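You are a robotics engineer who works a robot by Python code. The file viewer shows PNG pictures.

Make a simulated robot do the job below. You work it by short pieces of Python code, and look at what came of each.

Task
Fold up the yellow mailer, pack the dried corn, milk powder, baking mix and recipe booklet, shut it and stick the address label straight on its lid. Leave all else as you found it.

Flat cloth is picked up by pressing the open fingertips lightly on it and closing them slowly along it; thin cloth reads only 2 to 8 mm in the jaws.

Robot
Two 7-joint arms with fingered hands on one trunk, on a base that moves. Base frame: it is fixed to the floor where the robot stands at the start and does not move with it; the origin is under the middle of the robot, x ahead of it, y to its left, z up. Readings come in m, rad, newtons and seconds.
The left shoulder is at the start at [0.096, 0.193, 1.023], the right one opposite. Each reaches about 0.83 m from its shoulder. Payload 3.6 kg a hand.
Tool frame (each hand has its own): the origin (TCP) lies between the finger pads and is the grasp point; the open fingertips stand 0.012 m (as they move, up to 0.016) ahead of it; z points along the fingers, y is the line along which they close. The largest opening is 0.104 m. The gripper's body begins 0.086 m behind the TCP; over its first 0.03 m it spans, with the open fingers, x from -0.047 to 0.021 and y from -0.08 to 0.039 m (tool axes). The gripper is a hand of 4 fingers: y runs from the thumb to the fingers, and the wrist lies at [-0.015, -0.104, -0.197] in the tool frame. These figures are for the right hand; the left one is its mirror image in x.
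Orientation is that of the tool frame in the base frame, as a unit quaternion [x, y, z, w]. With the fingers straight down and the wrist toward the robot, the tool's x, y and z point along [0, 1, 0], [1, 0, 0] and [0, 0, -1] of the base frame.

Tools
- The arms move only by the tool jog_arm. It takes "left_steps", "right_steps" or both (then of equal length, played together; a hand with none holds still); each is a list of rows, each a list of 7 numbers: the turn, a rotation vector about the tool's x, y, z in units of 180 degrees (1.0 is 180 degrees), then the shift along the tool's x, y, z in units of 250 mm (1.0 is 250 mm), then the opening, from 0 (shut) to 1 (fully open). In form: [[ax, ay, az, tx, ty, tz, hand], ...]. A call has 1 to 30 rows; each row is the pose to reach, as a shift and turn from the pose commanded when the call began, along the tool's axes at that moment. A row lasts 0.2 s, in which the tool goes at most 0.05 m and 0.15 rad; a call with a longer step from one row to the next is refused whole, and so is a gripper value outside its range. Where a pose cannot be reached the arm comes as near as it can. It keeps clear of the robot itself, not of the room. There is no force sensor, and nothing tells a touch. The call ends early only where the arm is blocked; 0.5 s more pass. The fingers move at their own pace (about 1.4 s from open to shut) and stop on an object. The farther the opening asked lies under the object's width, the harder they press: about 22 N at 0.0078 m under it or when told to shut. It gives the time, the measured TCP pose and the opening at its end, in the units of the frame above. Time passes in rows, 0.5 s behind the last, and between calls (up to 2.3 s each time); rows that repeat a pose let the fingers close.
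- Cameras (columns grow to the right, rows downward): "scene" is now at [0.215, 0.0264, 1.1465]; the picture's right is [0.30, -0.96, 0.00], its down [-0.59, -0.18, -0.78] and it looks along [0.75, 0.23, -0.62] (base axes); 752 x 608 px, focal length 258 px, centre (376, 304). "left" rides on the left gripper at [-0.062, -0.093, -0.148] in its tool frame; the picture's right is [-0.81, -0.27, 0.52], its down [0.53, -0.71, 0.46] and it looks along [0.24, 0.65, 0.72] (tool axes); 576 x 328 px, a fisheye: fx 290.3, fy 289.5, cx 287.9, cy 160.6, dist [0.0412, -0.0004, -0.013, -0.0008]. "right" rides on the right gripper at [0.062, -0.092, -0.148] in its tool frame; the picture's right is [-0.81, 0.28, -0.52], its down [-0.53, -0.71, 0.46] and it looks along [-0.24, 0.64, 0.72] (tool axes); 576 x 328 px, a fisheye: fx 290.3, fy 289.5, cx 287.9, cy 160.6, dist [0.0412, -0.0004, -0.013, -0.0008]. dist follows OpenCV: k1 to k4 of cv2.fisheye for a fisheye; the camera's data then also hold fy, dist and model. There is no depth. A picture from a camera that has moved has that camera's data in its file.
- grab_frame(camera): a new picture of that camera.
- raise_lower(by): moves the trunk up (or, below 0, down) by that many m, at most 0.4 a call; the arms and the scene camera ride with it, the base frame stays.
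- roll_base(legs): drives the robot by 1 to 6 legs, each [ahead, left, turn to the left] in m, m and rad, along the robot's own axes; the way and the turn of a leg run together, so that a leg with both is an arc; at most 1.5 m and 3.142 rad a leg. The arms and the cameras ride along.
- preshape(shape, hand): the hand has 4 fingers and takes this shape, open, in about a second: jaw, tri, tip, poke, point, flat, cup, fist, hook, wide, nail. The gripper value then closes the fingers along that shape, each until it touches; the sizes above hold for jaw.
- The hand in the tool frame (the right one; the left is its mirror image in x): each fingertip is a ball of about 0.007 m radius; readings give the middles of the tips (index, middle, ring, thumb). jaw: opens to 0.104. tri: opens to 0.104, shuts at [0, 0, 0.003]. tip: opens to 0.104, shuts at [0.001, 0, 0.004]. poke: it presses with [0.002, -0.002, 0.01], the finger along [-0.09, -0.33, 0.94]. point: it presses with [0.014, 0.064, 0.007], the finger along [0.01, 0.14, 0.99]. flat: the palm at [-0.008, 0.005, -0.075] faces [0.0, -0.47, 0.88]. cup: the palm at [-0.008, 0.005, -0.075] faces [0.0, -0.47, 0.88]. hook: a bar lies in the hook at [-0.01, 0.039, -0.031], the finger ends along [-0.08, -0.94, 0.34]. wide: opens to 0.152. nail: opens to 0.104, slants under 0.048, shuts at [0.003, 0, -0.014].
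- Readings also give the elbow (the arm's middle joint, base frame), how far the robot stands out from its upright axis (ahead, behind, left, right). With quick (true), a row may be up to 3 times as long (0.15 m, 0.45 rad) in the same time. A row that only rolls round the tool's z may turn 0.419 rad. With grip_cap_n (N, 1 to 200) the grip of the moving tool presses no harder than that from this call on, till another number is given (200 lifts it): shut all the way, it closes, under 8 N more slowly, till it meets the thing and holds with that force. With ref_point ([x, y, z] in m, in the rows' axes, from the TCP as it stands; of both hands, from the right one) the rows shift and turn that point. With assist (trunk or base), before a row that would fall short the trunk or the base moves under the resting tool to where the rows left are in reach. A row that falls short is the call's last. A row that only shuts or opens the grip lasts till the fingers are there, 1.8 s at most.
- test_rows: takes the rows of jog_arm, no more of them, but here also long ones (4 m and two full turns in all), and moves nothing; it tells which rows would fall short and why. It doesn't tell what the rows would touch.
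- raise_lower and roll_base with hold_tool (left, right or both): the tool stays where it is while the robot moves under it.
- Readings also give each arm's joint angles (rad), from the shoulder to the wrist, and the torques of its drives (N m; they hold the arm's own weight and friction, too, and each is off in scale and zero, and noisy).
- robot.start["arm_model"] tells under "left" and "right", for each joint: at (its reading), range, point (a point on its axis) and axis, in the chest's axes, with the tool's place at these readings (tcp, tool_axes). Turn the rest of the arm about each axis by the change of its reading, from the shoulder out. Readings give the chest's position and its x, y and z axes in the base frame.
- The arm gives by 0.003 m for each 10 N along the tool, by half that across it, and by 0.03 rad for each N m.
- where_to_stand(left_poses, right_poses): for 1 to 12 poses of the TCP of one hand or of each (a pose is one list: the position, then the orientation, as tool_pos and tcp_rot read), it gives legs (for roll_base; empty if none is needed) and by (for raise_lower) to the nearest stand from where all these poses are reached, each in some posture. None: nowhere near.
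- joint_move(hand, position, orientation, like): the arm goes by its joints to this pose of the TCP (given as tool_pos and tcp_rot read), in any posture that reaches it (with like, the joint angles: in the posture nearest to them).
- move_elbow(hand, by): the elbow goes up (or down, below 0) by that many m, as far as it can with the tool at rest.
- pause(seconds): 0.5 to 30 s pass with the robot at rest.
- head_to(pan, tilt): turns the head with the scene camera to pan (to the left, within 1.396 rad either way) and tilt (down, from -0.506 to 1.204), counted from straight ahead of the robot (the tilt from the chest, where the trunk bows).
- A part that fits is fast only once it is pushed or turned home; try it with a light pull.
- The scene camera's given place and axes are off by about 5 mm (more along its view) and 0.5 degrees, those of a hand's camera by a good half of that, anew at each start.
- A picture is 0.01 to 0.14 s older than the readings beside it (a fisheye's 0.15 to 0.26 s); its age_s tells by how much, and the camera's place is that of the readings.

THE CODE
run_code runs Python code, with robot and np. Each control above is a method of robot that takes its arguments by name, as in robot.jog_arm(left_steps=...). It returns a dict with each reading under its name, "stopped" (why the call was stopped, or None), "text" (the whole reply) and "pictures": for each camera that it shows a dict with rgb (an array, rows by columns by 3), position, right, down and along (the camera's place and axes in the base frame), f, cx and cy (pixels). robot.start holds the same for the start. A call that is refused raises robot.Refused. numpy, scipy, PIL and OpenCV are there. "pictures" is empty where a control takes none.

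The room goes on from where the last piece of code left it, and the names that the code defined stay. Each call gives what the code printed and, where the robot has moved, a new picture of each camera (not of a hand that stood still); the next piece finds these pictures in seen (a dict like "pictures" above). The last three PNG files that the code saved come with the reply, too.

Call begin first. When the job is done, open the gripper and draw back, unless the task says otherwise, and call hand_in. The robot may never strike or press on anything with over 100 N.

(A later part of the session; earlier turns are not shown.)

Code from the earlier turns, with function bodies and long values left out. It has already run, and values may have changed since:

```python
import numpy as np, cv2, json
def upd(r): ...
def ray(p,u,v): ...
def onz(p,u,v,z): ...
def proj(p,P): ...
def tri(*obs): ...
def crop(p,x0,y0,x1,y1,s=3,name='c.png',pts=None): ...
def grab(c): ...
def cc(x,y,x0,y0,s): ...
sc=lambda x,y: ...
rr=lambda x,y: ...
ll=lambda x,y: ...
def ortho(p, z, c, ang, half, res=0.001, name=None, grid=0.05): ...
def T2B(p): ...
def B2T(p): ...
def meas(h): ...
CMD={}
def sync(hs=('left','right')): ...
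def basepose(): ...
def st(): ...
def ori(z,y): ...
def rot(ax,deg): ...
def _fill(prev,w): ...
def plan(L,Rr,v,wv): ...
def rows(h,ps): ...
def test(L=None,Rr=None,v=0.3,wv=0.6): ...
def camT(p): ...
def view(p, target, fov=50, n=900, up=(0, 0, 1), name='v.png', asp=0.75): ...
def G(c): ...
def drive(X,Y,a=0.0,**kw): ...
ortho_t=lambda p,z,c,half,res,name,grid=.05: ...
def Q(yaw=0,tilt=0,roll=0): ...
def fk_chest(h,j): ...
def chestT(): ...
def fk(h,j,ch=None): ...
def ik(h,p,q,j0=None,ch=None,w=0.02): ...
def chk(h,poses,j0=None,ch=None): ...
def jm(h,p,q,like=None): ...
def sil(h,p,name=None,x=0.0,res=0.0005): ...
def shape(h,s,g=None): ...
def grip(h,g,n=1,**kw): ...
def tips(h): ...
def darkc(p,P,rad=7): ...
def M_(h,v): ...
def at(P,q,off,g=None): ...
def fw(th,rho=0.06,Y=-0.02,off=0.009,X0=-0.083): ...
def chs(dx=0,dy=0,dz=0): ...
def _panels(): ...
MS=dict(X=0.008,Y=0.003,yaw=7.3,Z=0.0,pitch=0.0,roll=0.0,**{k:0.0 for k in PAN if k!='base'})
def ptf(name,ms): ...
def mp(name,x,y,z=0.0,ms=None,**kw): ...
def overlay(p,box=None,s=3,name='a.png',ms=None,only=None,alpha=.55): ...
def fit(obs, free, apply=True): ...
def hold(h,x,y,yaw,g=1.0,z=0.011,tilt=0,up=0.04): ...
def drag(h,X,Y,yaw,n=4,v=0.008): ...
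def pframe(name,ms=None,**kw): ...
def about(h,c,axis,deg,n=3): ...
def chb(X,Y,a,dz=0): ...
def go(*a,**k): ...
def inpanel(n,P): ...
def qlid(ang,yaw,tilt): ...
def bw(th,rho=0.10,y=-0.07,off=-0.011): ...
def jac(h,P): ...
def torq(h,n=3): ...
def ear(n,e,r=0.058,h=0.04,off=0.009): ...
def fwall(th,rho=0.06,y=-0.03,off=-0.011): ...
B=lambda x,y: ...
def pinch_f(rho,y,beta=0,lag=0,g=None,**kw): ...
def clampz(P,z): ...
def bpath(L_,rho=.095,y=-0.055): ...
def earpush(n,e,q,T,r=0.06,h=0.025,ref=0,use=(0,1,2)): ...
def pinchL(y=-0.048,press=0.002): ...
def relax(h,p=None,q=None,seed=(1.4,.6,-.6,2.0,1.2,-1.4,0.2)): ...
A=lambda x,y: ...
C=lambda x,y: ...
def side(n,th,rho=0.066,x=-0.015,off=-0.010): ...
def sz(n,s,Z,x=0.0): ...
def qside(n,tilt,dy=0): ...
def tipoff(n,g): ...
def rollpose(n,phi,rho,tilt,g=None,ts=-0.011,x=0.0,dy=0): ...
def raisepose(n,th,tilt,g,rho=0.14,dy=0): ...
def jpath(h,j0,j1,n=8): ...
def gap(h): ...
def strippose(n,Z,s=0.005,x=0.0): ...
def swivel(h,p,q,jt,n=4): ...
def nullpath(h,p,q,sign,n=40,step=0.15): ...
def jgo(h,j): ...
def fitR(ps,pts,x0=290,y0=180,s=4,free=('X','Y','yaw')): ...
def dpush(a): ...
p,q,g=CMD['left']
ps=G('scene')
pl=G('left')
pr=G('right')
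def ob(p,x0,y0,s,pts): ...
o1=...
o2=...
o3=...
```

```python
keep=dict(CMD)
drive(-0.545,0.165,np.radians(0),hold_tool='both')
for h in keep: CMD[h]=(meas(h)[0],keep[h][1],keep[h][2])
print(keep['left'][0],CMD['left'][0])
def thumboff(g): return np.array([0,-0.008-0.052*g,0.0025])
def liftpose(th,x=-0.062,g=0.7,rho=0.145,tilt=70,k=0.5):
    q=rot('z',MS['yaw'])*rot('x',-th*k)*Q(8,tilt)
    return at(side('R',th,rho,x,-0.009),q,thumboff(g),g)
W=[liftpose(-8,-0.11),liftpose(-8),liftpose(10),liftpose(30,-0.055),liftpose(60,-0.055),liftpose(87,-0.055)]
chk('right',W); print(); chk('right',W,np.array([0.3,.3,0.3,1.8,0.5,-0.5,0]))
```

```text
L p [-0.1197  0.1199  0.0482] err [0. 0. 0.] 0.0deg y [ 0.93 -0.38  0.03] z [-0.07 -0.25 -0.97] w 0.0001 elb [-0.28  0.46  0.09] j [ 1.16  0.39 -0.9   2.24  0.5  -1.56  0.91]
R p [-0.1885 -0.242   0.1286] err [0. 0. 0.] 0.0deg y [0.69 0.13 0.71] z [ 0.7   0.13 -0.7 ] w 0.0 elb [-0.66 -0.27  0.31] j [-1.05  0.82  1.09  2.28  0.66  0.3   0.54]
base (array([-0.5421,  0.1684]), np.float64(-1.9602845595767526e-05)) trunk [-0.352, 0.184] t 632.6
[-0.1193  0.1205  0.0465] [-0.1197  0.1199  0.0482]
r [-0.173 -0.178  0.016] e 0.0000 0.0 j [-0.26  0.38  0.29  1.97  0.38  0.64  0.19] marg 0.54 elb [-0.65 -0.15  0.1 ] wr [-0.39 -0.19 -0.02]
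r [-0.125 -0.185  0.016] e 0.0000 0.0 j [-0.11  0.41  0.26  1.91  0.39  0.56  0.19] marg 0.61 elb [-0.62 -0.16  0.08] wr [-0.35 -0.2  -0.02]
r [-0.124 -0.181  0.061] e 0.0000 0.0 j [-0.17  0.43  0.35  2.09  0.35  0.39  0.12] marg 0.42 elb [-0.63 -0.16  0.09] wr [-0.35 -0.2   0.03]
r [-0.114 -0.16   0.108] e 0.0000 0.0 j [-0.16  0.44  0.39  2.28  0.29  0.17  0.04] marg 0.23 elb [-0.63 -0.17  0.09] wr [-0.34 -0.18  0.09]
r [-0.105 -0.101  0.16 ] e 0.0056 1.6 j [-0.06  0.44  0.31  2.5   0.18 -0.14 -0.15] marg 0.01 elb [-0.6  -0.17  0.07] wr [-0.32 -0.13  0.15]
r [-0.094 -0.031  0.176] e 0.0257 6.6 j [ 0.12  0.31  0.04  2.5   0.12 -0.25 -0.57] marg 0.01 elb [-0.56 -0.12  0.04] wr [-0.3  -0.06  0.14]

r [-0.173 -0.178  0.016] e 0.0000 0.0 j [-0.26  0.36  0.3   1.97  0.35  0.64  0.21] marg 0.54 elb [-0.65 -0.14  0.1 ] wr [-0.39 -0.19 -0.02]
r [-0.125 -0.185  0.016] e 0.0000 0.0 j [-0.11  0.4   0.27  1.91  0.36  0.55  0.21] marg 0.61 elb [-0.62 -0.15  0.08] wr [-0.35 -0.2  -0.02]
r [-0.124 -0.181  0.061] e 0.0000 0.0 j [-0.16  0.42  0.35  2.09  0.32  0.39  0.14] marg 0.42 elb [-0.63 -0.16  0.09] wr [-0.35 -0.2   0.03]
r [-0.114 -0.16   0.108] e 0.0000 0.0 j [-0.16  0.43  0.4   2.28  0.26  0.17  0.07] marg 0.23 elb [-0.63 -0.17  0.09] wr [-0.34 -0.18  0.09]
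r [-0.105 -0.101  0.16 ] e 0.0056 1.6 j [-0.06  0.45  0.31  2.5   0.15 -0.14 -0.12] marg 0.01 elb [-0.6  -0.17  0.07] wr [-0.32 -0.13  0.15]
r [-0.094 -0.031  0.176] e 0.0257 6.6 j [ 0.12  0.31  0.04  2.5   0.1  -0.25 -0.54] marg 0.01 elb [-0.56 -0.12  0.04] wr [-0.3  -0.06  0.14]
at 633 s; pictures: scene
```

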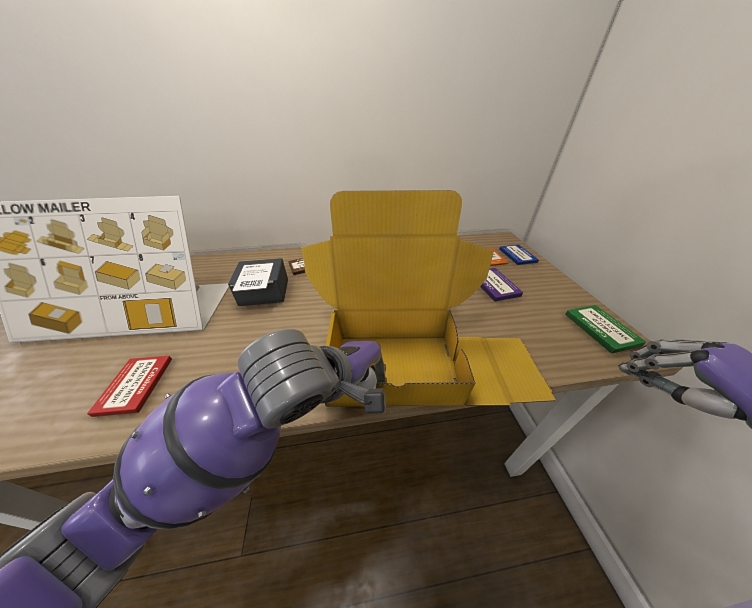

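```python
p,q,g=CMD['left']; go(L=[(p+[0.002,0,-0.003],q)],v=0.003,show=False)
def liftpose(th,x=-0.062,g=0.7,rho=0.145):
    t=max(th,0)
    q=rot('z',MS['yaw'])*rot('x',-t*0.2)*Q(8+0.45*t,70-0.15*t)
    return at(side('R',th,rho,x,-0.009),q,thumboff(g),g)
W=[liftpose(-5,-0.10),liftpose(-5),liftpose(10),liftpose(30,-0.055),liftpose(60,-0.055),liftpose(87,-0.055)]
chk('right',W)
go(Rr=[(np.array([-0.2,-0.19,0.08]),W[0][1],0.7),W[0]],v=0.025)
print(tips('right').round(3))
ps=G('scene'); pr=G('right'); pl=G('left'); overlay(ps,(300,180,620,440),3,'a.png'); overlay(pr,None,2,'c.png')
```

```text
r [-0.162 -0.178  0.023] e 0.0000 0.0 j [-0.25  0.39  0.3   2.    0.36  0.59  0.14] marg 0.51 elb [-0.65 -0.15  0.1 ] wr [-0.38 -0.19 -0.01]
r [-0.125 -0.184  0.023] e 0.0000 0.0 j [-0.13  0.42  0.27  1.95  0.37  0.52  0.14] marg 0.57 elb [-0.62 -0.16  0.08] wr [-0.35 -0.2  -0.01]
r [-0.124 -0.182  0.061] e 0.0000 0.0 j [-0.2   0.53  0.34  2.06  0.4   0.43  0.2 ] marg 0.45 elb [-0.62 -0.19  0.11] wr [-0.34 -0.21  0.04]
r [-0.112 -0.163  0.108] e 0.0000 0.0 j [-0.29  0.75  0.45  2.19  0.44  0.29  0.29] marg 0.32 elb [-0.61 -0.24  0.15] wr [-0.33 -0.23  0.1 ]
r [-0.103 -0.105  0.16 ] e 0.0000 0.0 j [-0.45  1.06  0.68  2.36  0.52  0.1   0.43] marg 0.15 elb [-0.57 -0.31  0.23] wr [-0.3  -0.21  0.19]
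r [-0.093 -0.034  0.179] e 0.0000 0.0 j [-0.57  1.38  0.88  2.43  0.66 -0.07  0.46] marg 0.08 elb [-0.49 -0.33  0.29] wr [-0.26 -0.17  0.25]
L p [-0.1161  0.1186  0.0491] err [ 0.0016 -0.0013  0.0039] 0.3deg y [ 0.93 -0.38  0.03] z [-0.07 -0.25 -0.97] w 0.0001 elb [-0.28  0.46  0.09] j [ 1.17  0.39 -0.9   2.24  0.5  -1.55  0.9 ]
R p [-0.161  -0.1748  0.0234] err [ 0.0014  0.0031 -0.0001] 0.5deg y [ 0.33 -0.    0.94] z [ 0.94 -0.01 -0.33] w 0.0755 elb [-0.64 -0.16  0.1 ] j [-0.25  0.43  0.26  1.99  0.44  0.62  0.07]
base (array([-0.5421,  0.1684]), np.float64(-1.9602845595767526e-05)) trunk [-0.352, 0.184] t 635.0
[[-0.142 -0.169  0.063]
 [-0.143 -0.186  0.063]
 [-0.146 -0.203  0.065]
 [-0.173 -0.175 -0.02 ]]
at 635 s; pictures: scene, right, a.png, c.png
```

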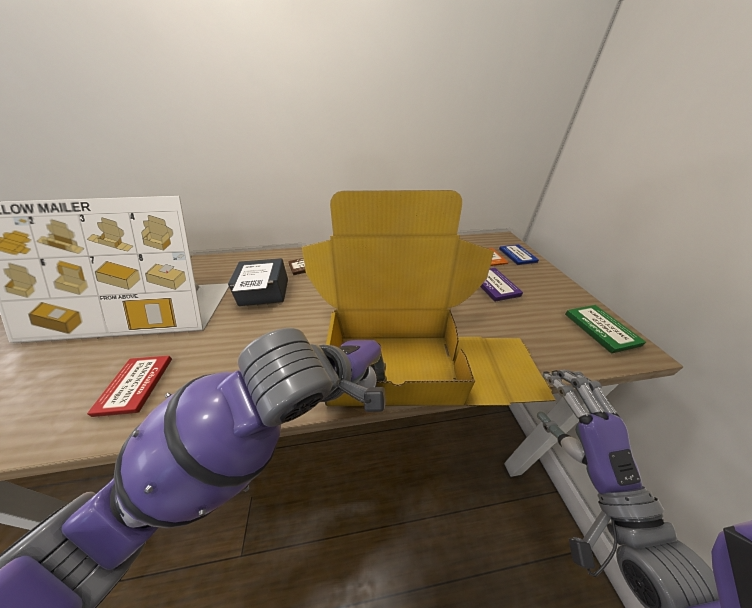

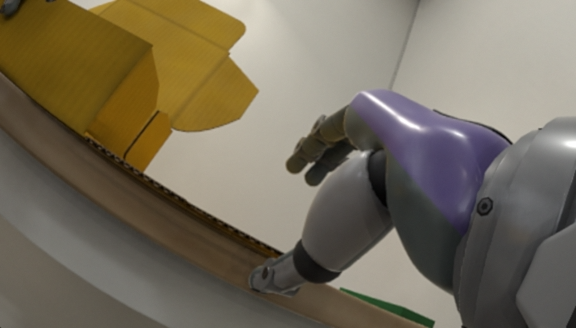

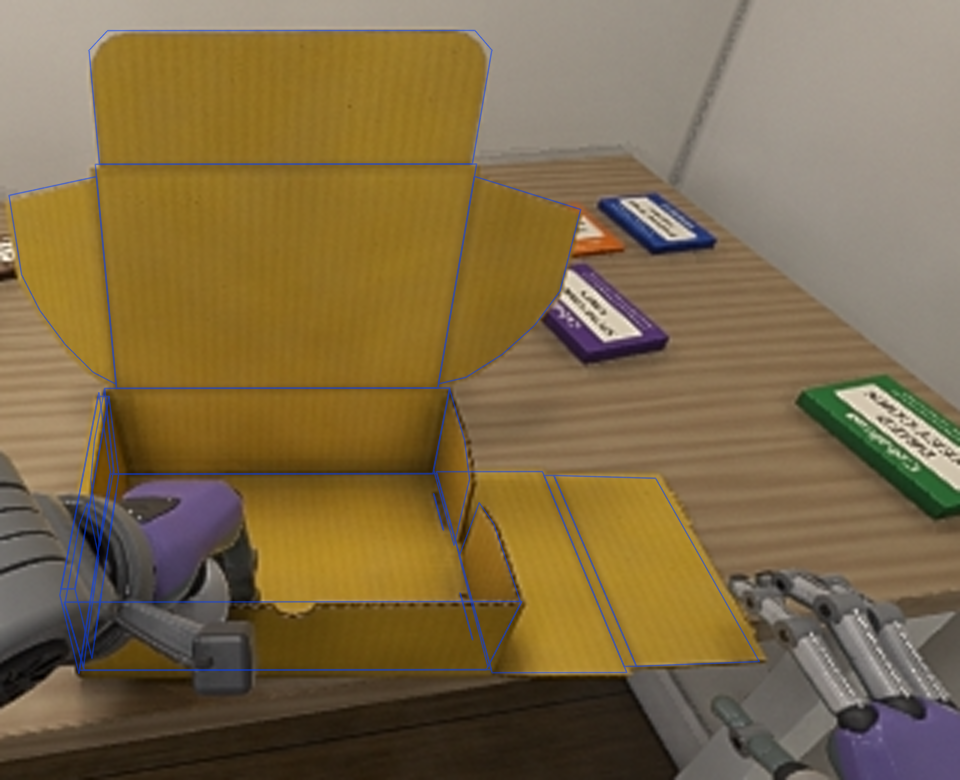

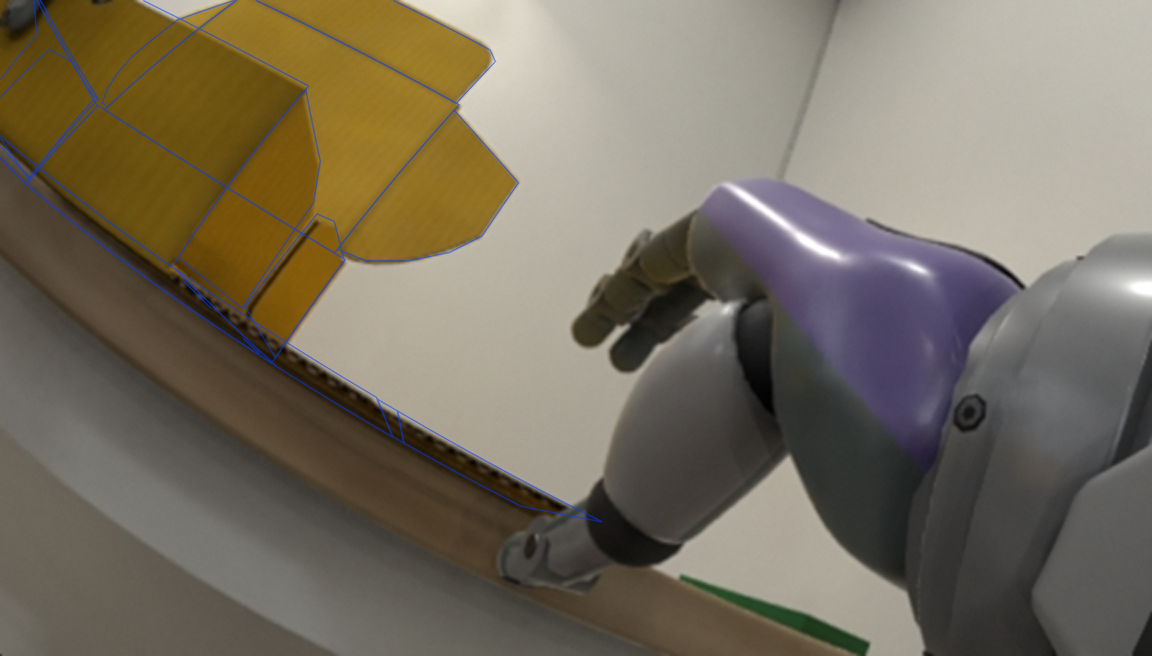

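```python
go(Rr=[liftpose(-5,-0.065),liftpose(5,-0.064),liftpose(15,-0.058),liftpose(30,-0.052),liftpose(45,-0.052),liftpose(60,-0.052)],v=0.01)
MS['oR']=60
ps=G('scene'); pr=G('right'); pl=G('left'); overlay(ps,(300,180,620,440),3,'a.png'); overlay(pl,None,2,'b.png')
```

```text
L p [-0.1167  0.119   0.0486] err [ 0.001  -0.0009  0.0034] 0.4deg y [ 0.93 -0.38  0.03] z [-0.07 -0.25 -0.96] w 0.0001 elb [-0.28  0.46  0.08] j [ 1.16  0.39 -0.9   2.24  0.5  -1.54  0.9 ]
R p [-0.1012 -0.104   0.1593] err [-0.0015  0.0017 -0.0011] 0.4deg y [0.45 0.39 0.8 ] z [ 0.77  0.28 -0.57] w 0.0737 elb [-0.57 -0.31  0.23] j [-0.45  1.07  0.68  2.36  0.58  0.11  0.36]
base (array([-0.5421,  0.1684]), np.float64(-1.9602845595767526e-05)) trunk [-0.352, 0.184] t 640.8
at 641 s; pictures: scene, right, a.png, b.png
```

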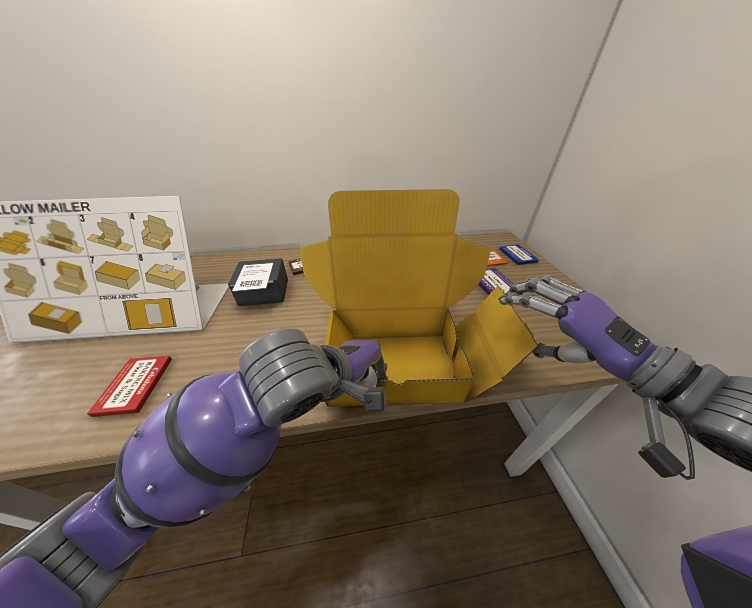

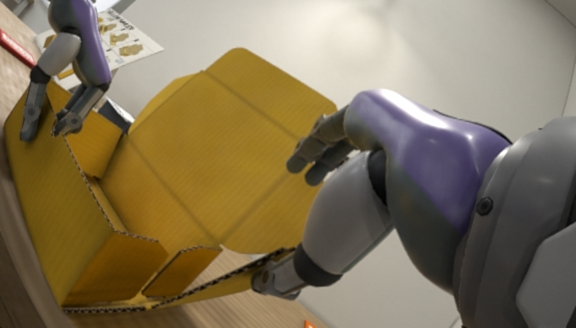

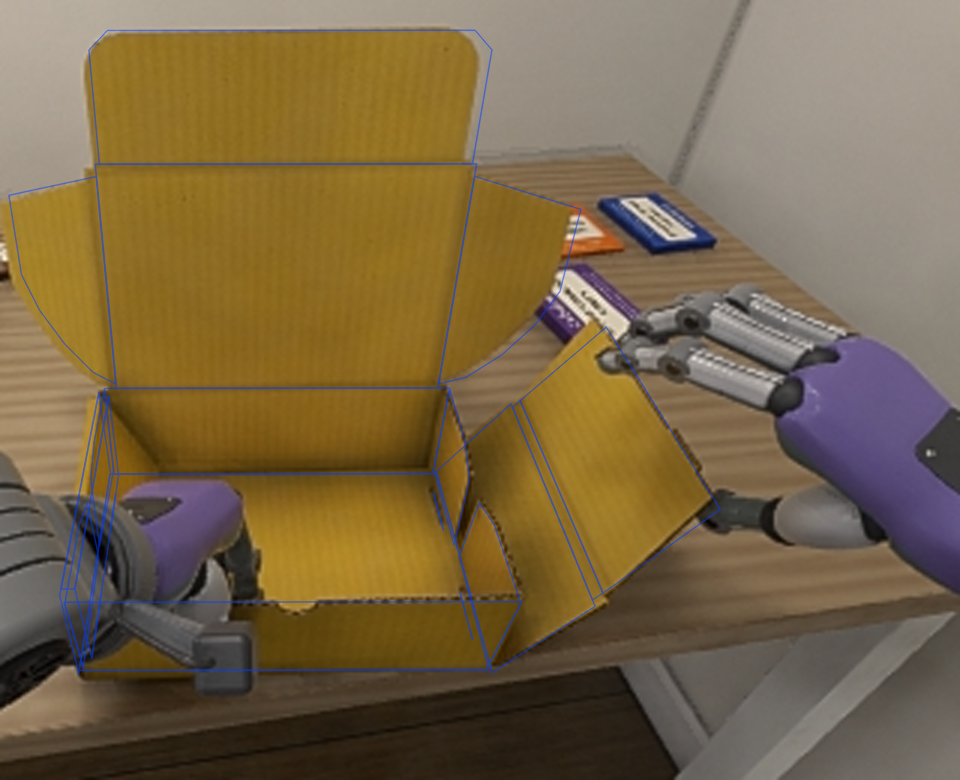

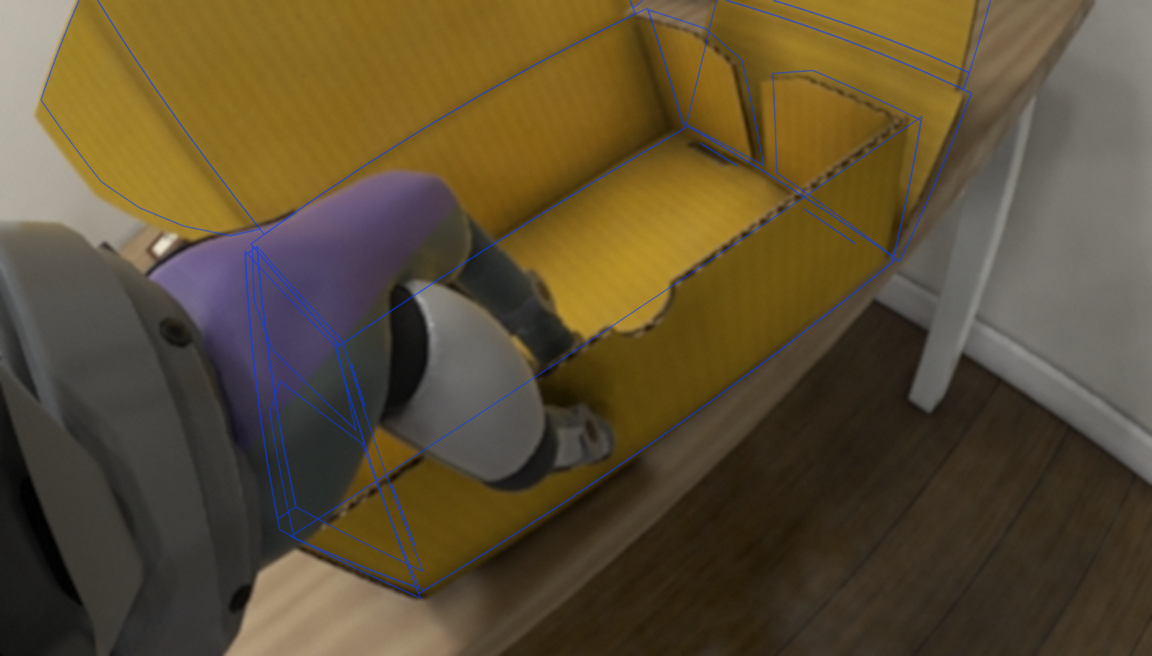

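```python
go(Rr=[liftpose(72,-0.052),liftpose(88,-0.052)],v=0.01,show=False); upd(robot.pause(seconds=3))
MS['oR']=88; MS['iL']=70
ps=G('scene'); pr=G('right'); pl=G('left'); overlay(ps,(300,180,620,440),3,'a.png'); overlay(pl,None,2,'b.png')
Wn=[raisepose('R',50,45,0.6,dy=10),raisepose('R',65,43,.6,dy=10),raisepose('R',89,37,.6,dy=10),rollpose('R',60,.064,26,.6,x=-0.048),rollpose('R',120,.055,16),rollpose('R',180,.06,4)]
st(); chk('right',Wn); print(); chk('right',Wn,np.array([0.8,1.0,-0.1,1.9,2.0,-1.2,-1.0]))
```

```text
L p [-0.1168  0.119   0.0485] err [ 0.0009 -0.0009  0.0033] 0.4deg y [ 0.93 -0.38  0.03] z [-0.07 -0.25 -0.96] w 0.0001 elb [-0.28  0.46  0.08] j [ 1.16  0.39 -0.9   2.24  0.5  -1.54  0.9 ]
R p [-0.0909 -0.0303  0.1798] err [-0.0015  0.0018  0.0009] 0.3deg y [0.46 0.58 0.68] z [ 0.62  0.33 -0.71] w 0.0769 elb [-0.49 -0.33  0.29] j [-0.53  1.4   0.85  2.43  0.66 -0.08  0.47]
base (array([-0.5421,  0.1684]), np.float64(-1.9602845595767526e-05)) trunk [-0.352, 0.184] t 646.1
r [-0.089 -0.171  0.079] e 0.0001 0.0 j [ 0.76  0.7   0.4   1.33  2.01 -1.75 -1.34] marg 0.26 elb [-0.39 -0.23  0.1 ] wr [-0.14 -0.38  0.15]
r [-0.085 -0.143  0.102] e 0.0000 0.0 j [ 0.76  0.69  0.38  1.49  1.99 -1.68 -1.21] marg 0.33 elb [-0.39 -0.23  0.09] wr [-0.14 -0.35  0.18]
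r [-0.077 -0.089  0.122] e 0.0000 0.0 j [ 0.79  0.68  0.29  1.71  1.88 -1.57 -1.02] marg 0.43 elb [-0.38 -0.23  0.09] wr [-0.13 -0.29  0.22]
r [-0.11  -0.024  0.11 ] e 0.0000 0.0 j [ 0.83  0.68  0.11  1.91  1.79 -1.61 -0.9 ] marg 0.40 elb [-0.37 -0.22  0.09] wr [-0.12 -0.2   0.24]
r [-0.062 -0.026  0.058] e 0.0000 0.0 j [ 0.98  0.65 -0.09  1.72  1.58 -1.62 -0.99] marg 0.39 elb [-0.33 -0.21  0.1 ] wr [-0.07 -0.18  0.22]
r [-0.065 -0.046  0.027] e 0.0000 0.0 j [ 1.    0.69 -0.19  1.73  1.44 -1.65 -0.97] marg 0.36 elb [-0.33 -0.22  0.11] wr [-0.07 -0.17  0.22]

r [-0.089 -0.171  0.079] e 0.0000 0.0 j [ 0.68  0.9   0.17  1.33  2.27 -1.56 -1.46] marg 0.45 elb [-0.41 -0.27  0.13] wr [-0.14 -0.38  0.15]
r [-0.085 -0.143  0.102] e 0.0000 0.0 j [ 0.66  0.92  0.17  1.49  2.25 -1.46 -1.35] marg 0.55 elb [-0.42 -0.27  0.14] wr [-0.14 -0.35  0.18]
r [-0.077 -0.089  0.122] e 0.0000 0.0 j [ 0.71  0.94  0.09  1.71  2.14 -1.31 -1.15] marg 0.70 elb [-0.41 -0.28  0.14] wr [-0.13 -0.29  0.22]
r [-0.11  -0.024  0.11 ] e 0.0000 0.0 j [ 0.83  0.95 -0.11  1.91  1.98 -1.33 -0.99] marg 0.60 elb [-0.39 -0.28  0.15] wr [-0.12 -0.2   0.24]
r [-0.062 -0.026  0.058] e 0.0000 0.0 j [ 1.04  0.85 -0.32  1.72  1.75 -1.41 -1.01] marg 0.60 elb [-0.34 -0.25  0.14] wr [-0.07 -0.18  0.22]
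r [-0.065 -0.046  0.027] e 0.0000 0.0 j [ 1.08  0.87 -0.42  1.73  1.59 -1.45 -0.96] marg 0.56 elb [-0.34 -0.25  0.15] wr [-0.07 -0.17  0.22]
at 646 s; pictures: scene, right, a.png, b.png
```

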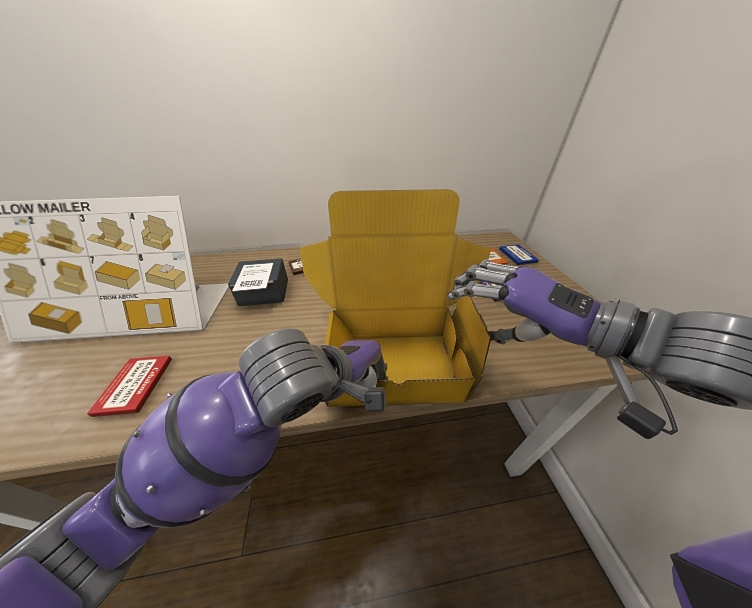

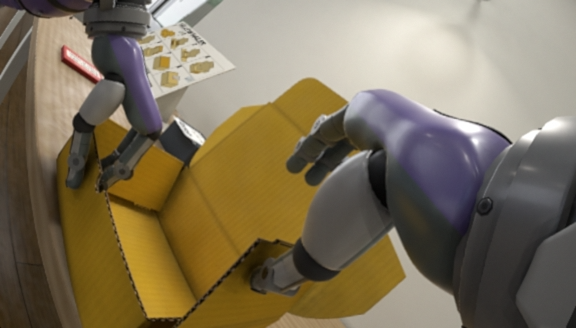

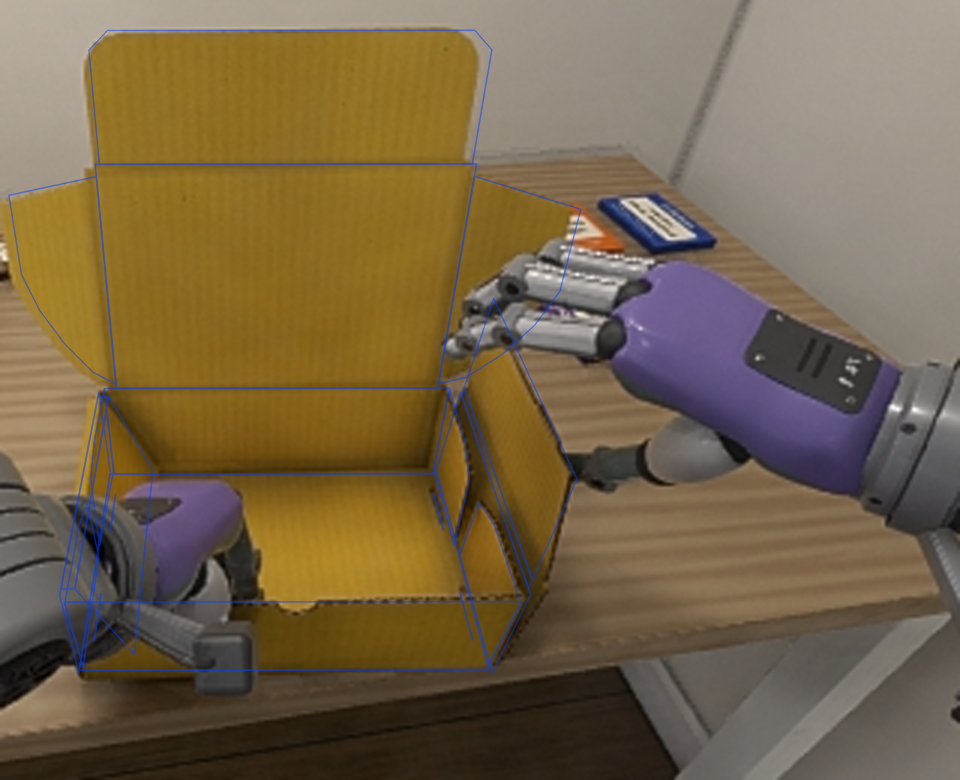

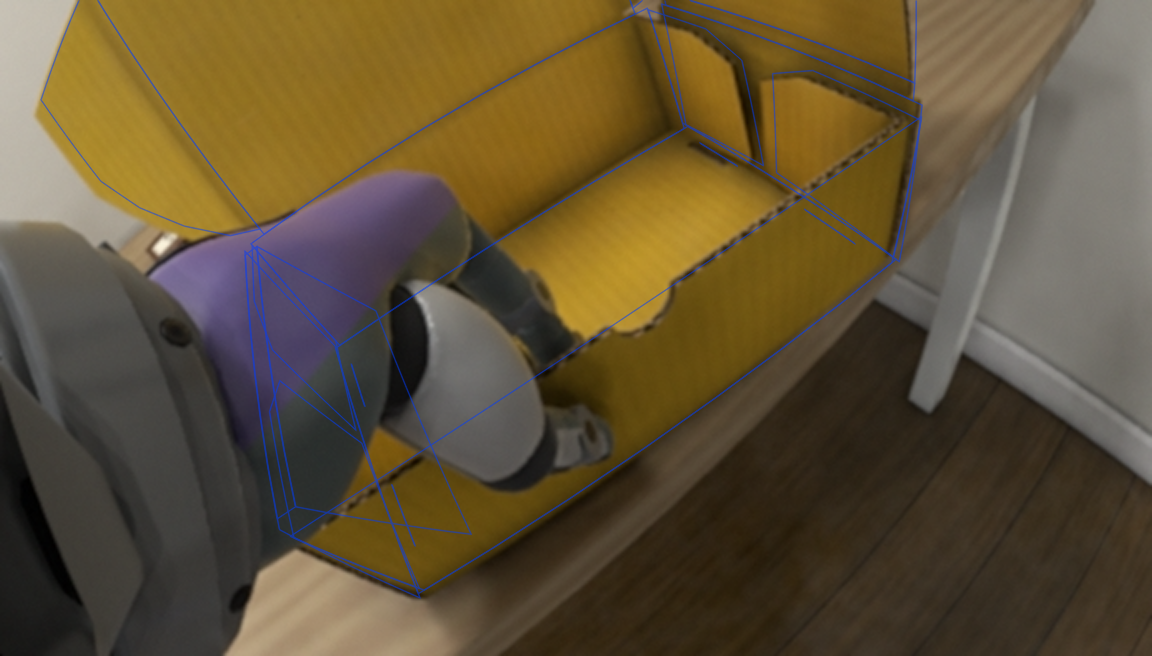

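```python
o3=ob(ps,300,180,3,[(493,667,'oR',-.082,-.125),(573,476,'iR',-.075,-.2905),(517,597,'f',-.1595,-.122),(87,170,'lid',.319,.1135),(465,163,'lid',.319,-.1135),(446,388,'b',.159,-.122)])
o2=ob(pl,0,0,2,[(893,257,'oR',-.082,-.125),(920,101,'oR',-.082,-.2045),(905,121,'f',-.1595,-.122),(637,13,'b',.159,-.122),(420,597,'oL',-.082,.125)])
fit(o2+o3,['X','Y','yaw','f','b','oR'])
W=[liftpose(70,-0.052),liftpose(55,-0.055),(np.array([-0.11,-0.19,0.16]),rot('z',MS['yaw'])*Q(60,48),0.6),raisepose('R',48,45,0.6,dy=10)]
test(Rr=W)
go(Rr=W,v=0.02)
ps=G('scene'); pr=G('right'); pl=G('left'); overlay(ps,(300,180,620,440),3,'a.png',ms=dict(MS,oR=65))
```

```text
{'X': -0.0345, 'Y': 0.0748, 'yaw': -7.697, 'f': 86.9536, 'b': 84.157, 'oR': 86.8659} res [-0.3  0.6 -2.5  2.1  1.9 -2.8  1.2 -0.7 -0.6  1.5 -1.3  0.1  2.  -0.8 -0.2 -0.7  0.5 -1.2  0.9  0.2 -1.  -0.6]
every row is in reach
right fingertips at the last pose, as now bent (base frame): [[0.742, -0.157, 0.906], [0.757, -0.149, 0.906], [0.773, -0.144, 0.909], [0.774, -0.21, 0.843]]
L p [-0.117   0.1189  0.0481] err [ 0.0007 -0.0009  0.0029] 0.4deg y [ 0.93 -0.38  0.03] z [-0.07 -0.25 -0.97] w 0.0001 elb [-0.28  0.45  0.09] j [ 1.17  0.39 -0.9   2.24  0.5  -1.54  0.9 ]
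R p [-0.0836 -0.1723  0.0787] err [0.0006 0.001  0.0027] 0.6deg y [0.21 0.67 0.71] z [ 0.22  0.68 -0.7 ] w 0.0617 elb [-0.36 -0.32  0.32] j [-0.85  1.85  0.68  1.27  0.3   1.36  0.91]
base (array([-0.5421,  0.1684]), np.float64(-0.0020196028455957693)) trunk [-0.352, 0.184] t 650.0
at 650 s; pictures: scene, right, a.png
```

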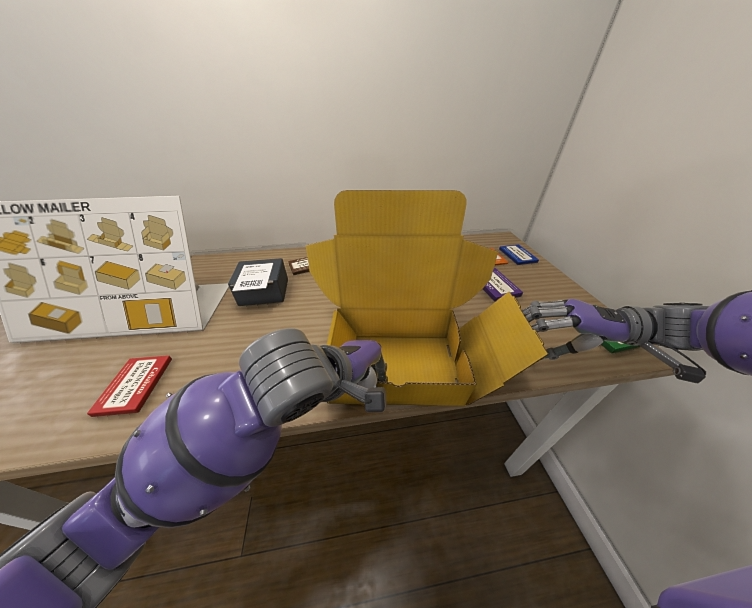

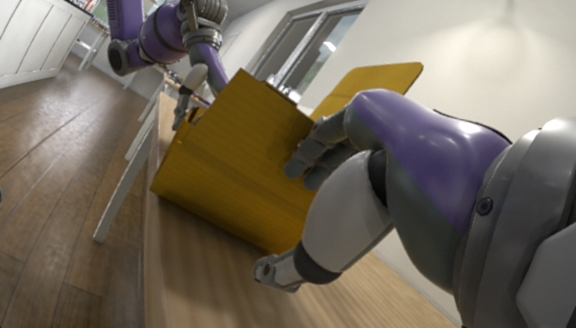

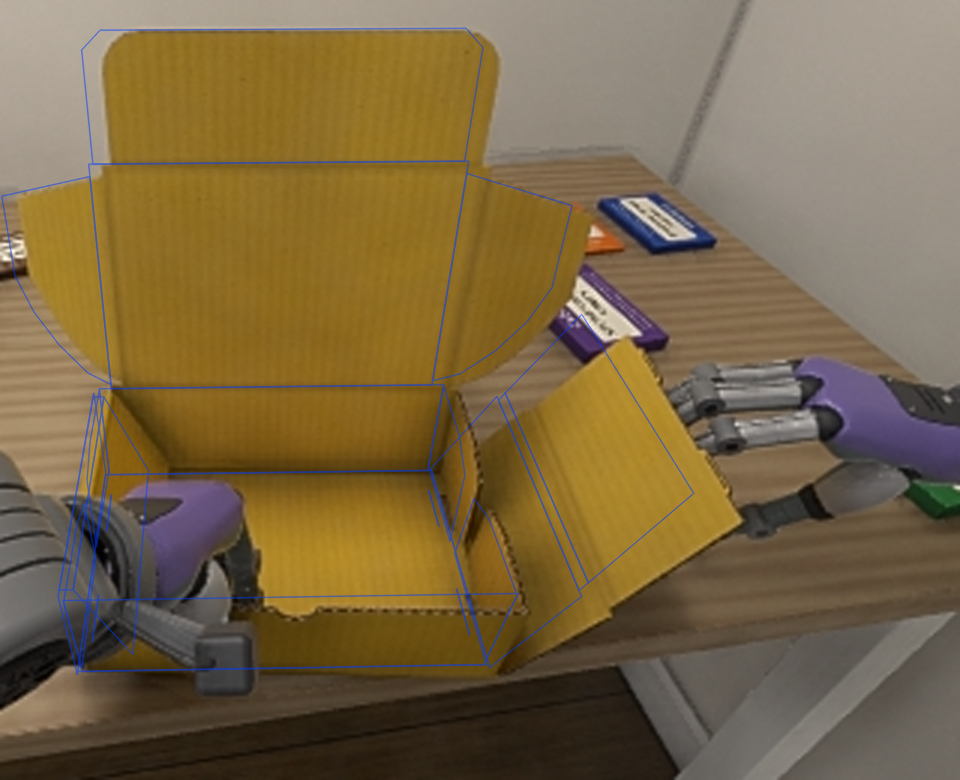

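```python
o3=ob(ps,300,180,3,[(498,674,'oR',-.082,-.125),(743,521,'iR',-.075,-.2905),(629,338,'iR',.075,-.2905),(612,612,'oR',-.082,-.2065),(526,610,'f',-.1595,-.122),(102,168,'lid',.319,.1135),(491,167,'lid',.319,-.1135),(458,392,'b',.159,-.122)])
fit(o3,['X','Y','yaw','oR'])
Wn=[raisepose('R',60,45,.6,dy=8),raisepose('R',89,37,.6,dy=6),rollpose('R',60,.064,26,.6,x=-0.048),rollpose('R',120,.055,16),rollpose('R',180,.06,4)]
chk('right',Wn); test(Rr=Wn)
```

```text
{'X': -0.0385, 'Y': 0.0687, 'yaw': -9.3321, 'oR': 56.5626} res [ 0.4  1.1  0.5  0.5 -0.5 -0.3 -0.7  0.8  0.7 -1.6  0.9 -0.7 -1.4  0.2 -0.   0. ]
r [-0.091 -0.156  0.095] e 0.0000 0.0 j [-0.75  1.78  0.68  1.4   0.22  1.28  0.99] marg 0.40 elb [-0.38 -0.33  0.32] wr [-0.14 -0.36  0.16]
r [-0.08  -0.094  0.122] e 0.0000 0.0 j [-0.54  1.79  0.67  1.65  0.    1.01  1.23] marg 0.61 elb [-0.38 -0.33  0.34] wr [-0.12 -0.29  0.22]
r [-0.114 -0.027  0.11 ] e 0.0000 0.0 j [-0.38  1.86  0.56  1.93 -0.22  0.77  1.43] marg 0.59 elb [-0.37 -0.32  0.36] wr [-0.13 -0.21  0.24]
r [-0.066 -0.03   0.058] e 0.0000 0.0 j [-0.57  2.1   0.62  1.74 -0.19  0.71  1.4 ] marg 0.47 elb [-0.3  -0.29  0.37] wr [-0.08 -0.19  0.22]
r [-0.069 -0.05   0.027] e 0.0000 0.0 j [-0.5   2.22  0.46  1.75 -0.3   0.61  1.51] marg 0.34 elb [-0.28 -0.27  0.39] wr [-0.07 -0.17  0.22]
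every row is in reach
right fingertips at the last pose, as now bent (base frame): [[0.663, -0.054, 0.828], [0.677, -0.044, 0.828], [0.691, -0.035, 0.832], [0.71, -0.115, 0.823]]
at 650 s; pictures: scene
```

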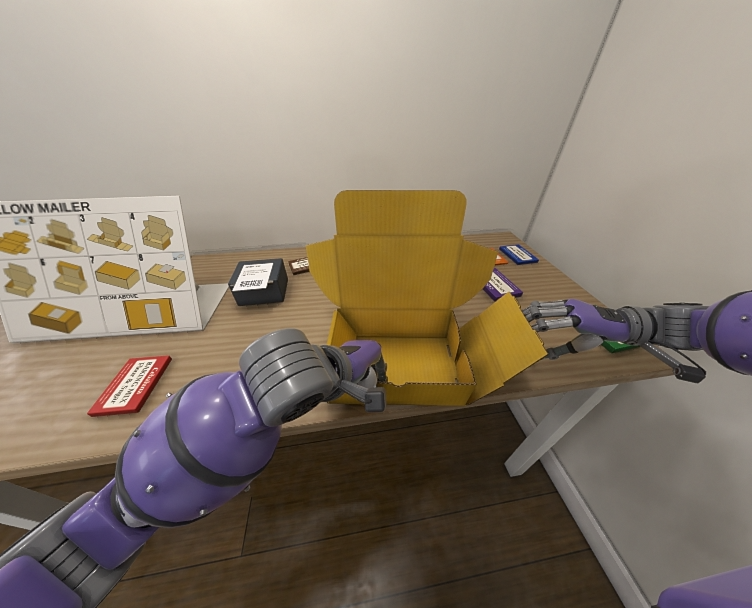

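```python
def raisepose(n,th,tilt,g,rho=0.14,dy=0,x=0.0): return at(side(n,th,rho,x,-0.009),qside(n,tilt,dy),tipoff(n,g),g)
go(Rr=[raisepose('R',50,48,.6,dy=8,x=-0.03),raisepose('R',62,45,.6,dy=8,x=-0.04),raisepose('R',76,41,.6,dy=6,x=-0.045),raisepose('R',88,37,.6,dy=4,x=-0.048,rho=0.143)],v=0.012,show=False)
go(Rr=[rollpose('R',ph,.062,tl,.6,x=-0.048,dy=3) for ph,tl in ((15,35),(30,32),(45,29),(60,26))],v=0.008)
MS.update(oR=90,sR=55,iR=5)
ps=G('scene'); pr=G('right'); pl=G('left'); overlay(ps,(300,180,620,440),3,'a.png'); overlay(pl,(200,0,576,250),3,'b.png')
```

```text
L p [-0.1168  0.1189  0.0481] err [ 0.0009 -0.001   0.0029] 0.4deg y [ 0.93 -0.38  0.03] z [-0.07 -0.25 -0.97] w 0.0001 elb [-0.27  0.46  0.08] j [ 1.18  0.38 -0.9   2.24  0.5  -1.56  0.91]
R p [-0.1157 -0.0259  0.1133] err [0.0003 0.0022 0.0041] 0.6deg y [0.18 0.88 0.44] z [ 0.1   0.43 -0.9 ] w 0.0612 elb [-0.39 -0.33  0.34] j [-0.48  1.76  0.72  1.98 -0.37  0.74  1.57]
base (array([-0.5421,  0.1684]), np.float64(-1.9602845595767526e-05)) trunk [-0.352, 0.184] t 655.3
at 655 s; pictures: scene, right, a.png, b.png
```

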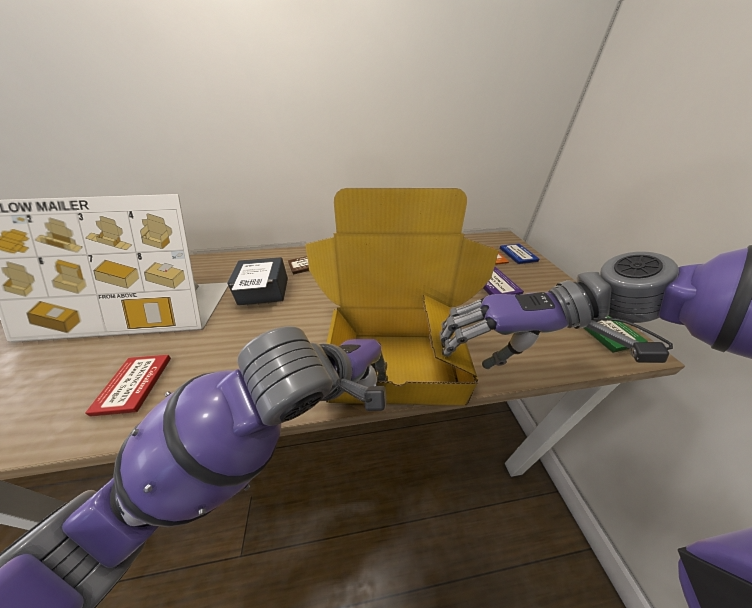

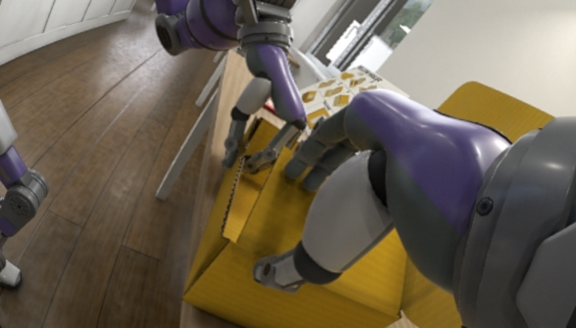

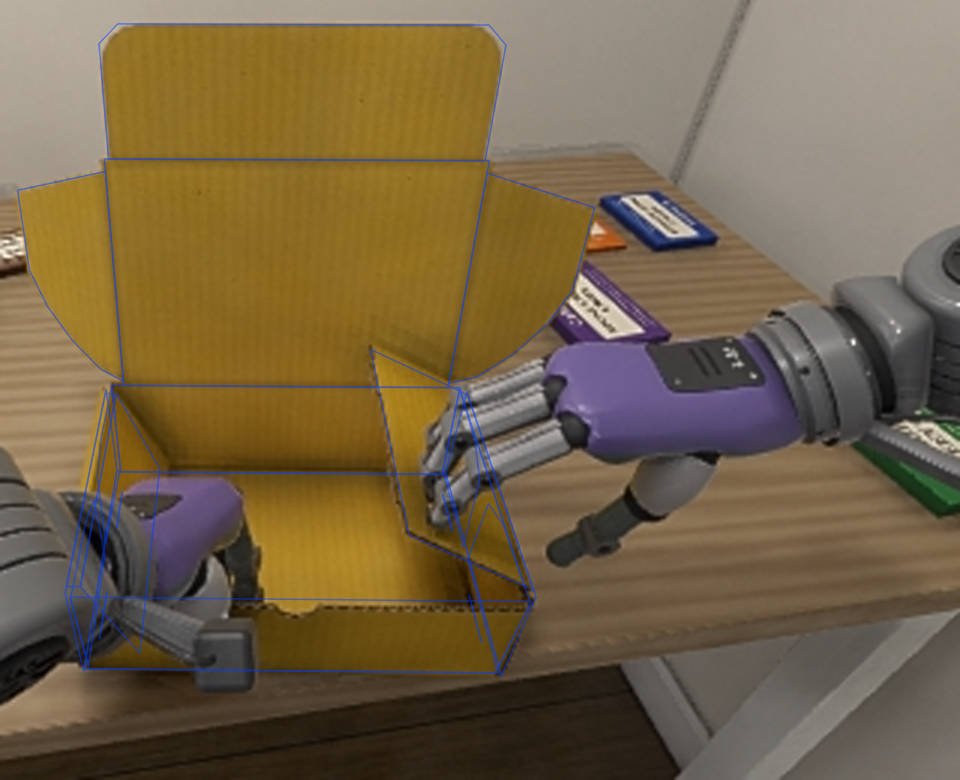

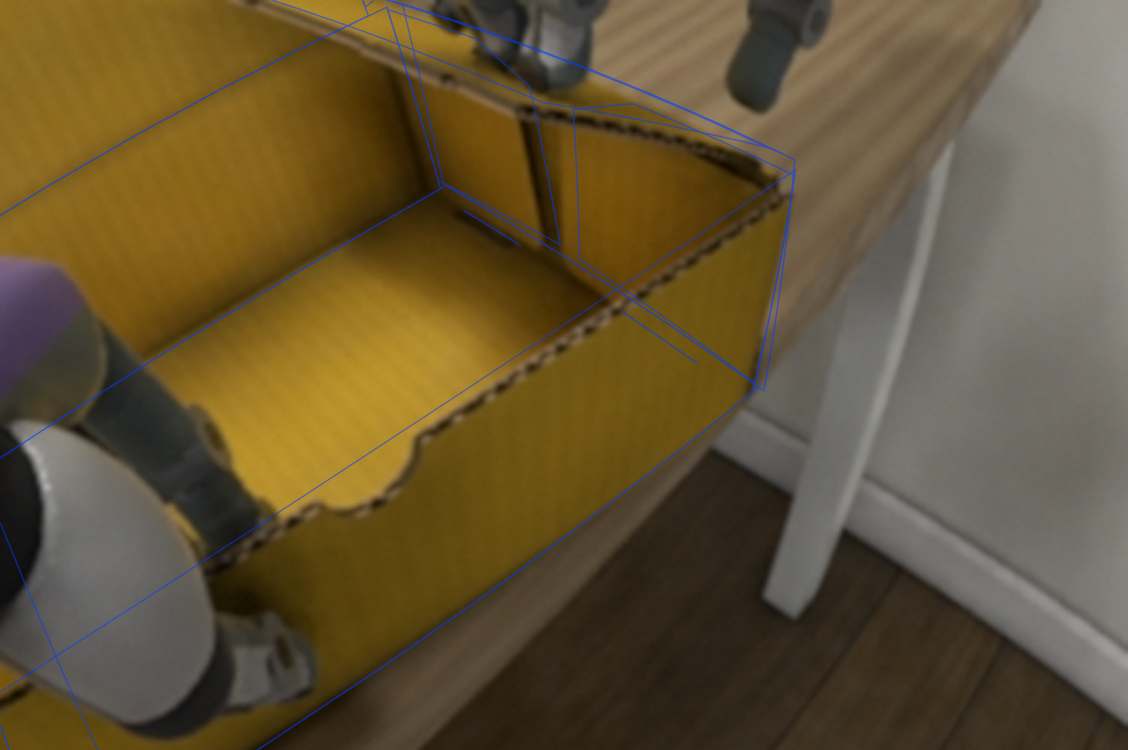

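```python
c=mp('base',-0.08,0); ax=pframe('base')[:,1]
go(L=about('left',c,ax,2.5,2),v=0.003,wv=0.03,show=False)
go(Rr=[rollpose('R',75,.060,23,.6,x=-0.04,dy=2),rollpose('R',90,.057,20,.6,x=-0.028),rollpose('R',105,.056,18,.6,x=-0.018),rollpose('R',120,.056,16,ts=-0.012,x=-0.01),rollpose('R',135,.058,13,ts=-0.011,x=0.0),rollpose('R',150,.061,9,ts=-0.010,x=0.005)],v=0.005)
MS.update(sR=90,iR=60)
print(tips('right').round(3),CMD['right'][2])
ps=G('scene'); pr=G('right'); pl=G('left'); overlay(ps,(300,260,560,440),4,'a.png'); crop(pl,340,0,500,150,7,'b.png')
```

```text
L p [-0.1148  0.1191  0.0493] err [ 0.001  -0.0005  0.0039] 0.7deg y [ 0.93 -0.38 -0.01] z [-0.11 -0.25 -0.96] w 0.0001 elb [-0.27  0.45  0.09] j [ 1.19  0.37 -0.88  2.21  0.55 -1.57  0.9 ]
R p [-0.0618 -0.0376  0.0369] err [ 0.     -0.0012  0.0021] 0.7deg y [0.15 0.98 0.16] z [ 0.03  0.15 -0.99] w 0.0413 elb [-0.29 -0.28  0.36] j [-0.65  2.1   0.74  1.74 -0.47  0.69  1.62]
base (array([-0.5421,  0.1684]), np.float64(-0.0020196028455957693)) trunk [-0.352, 0.184] t 661.1
[[-0.063 -0.009  0.037]
 [-0.047 -0.011  0.039]
 [-0.03  -0.016  0.041]
 [-0.066 -0.06   0.031]] 0.39407190528205865
at 661 s; pictures: scene, right, a.png, b.png
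```

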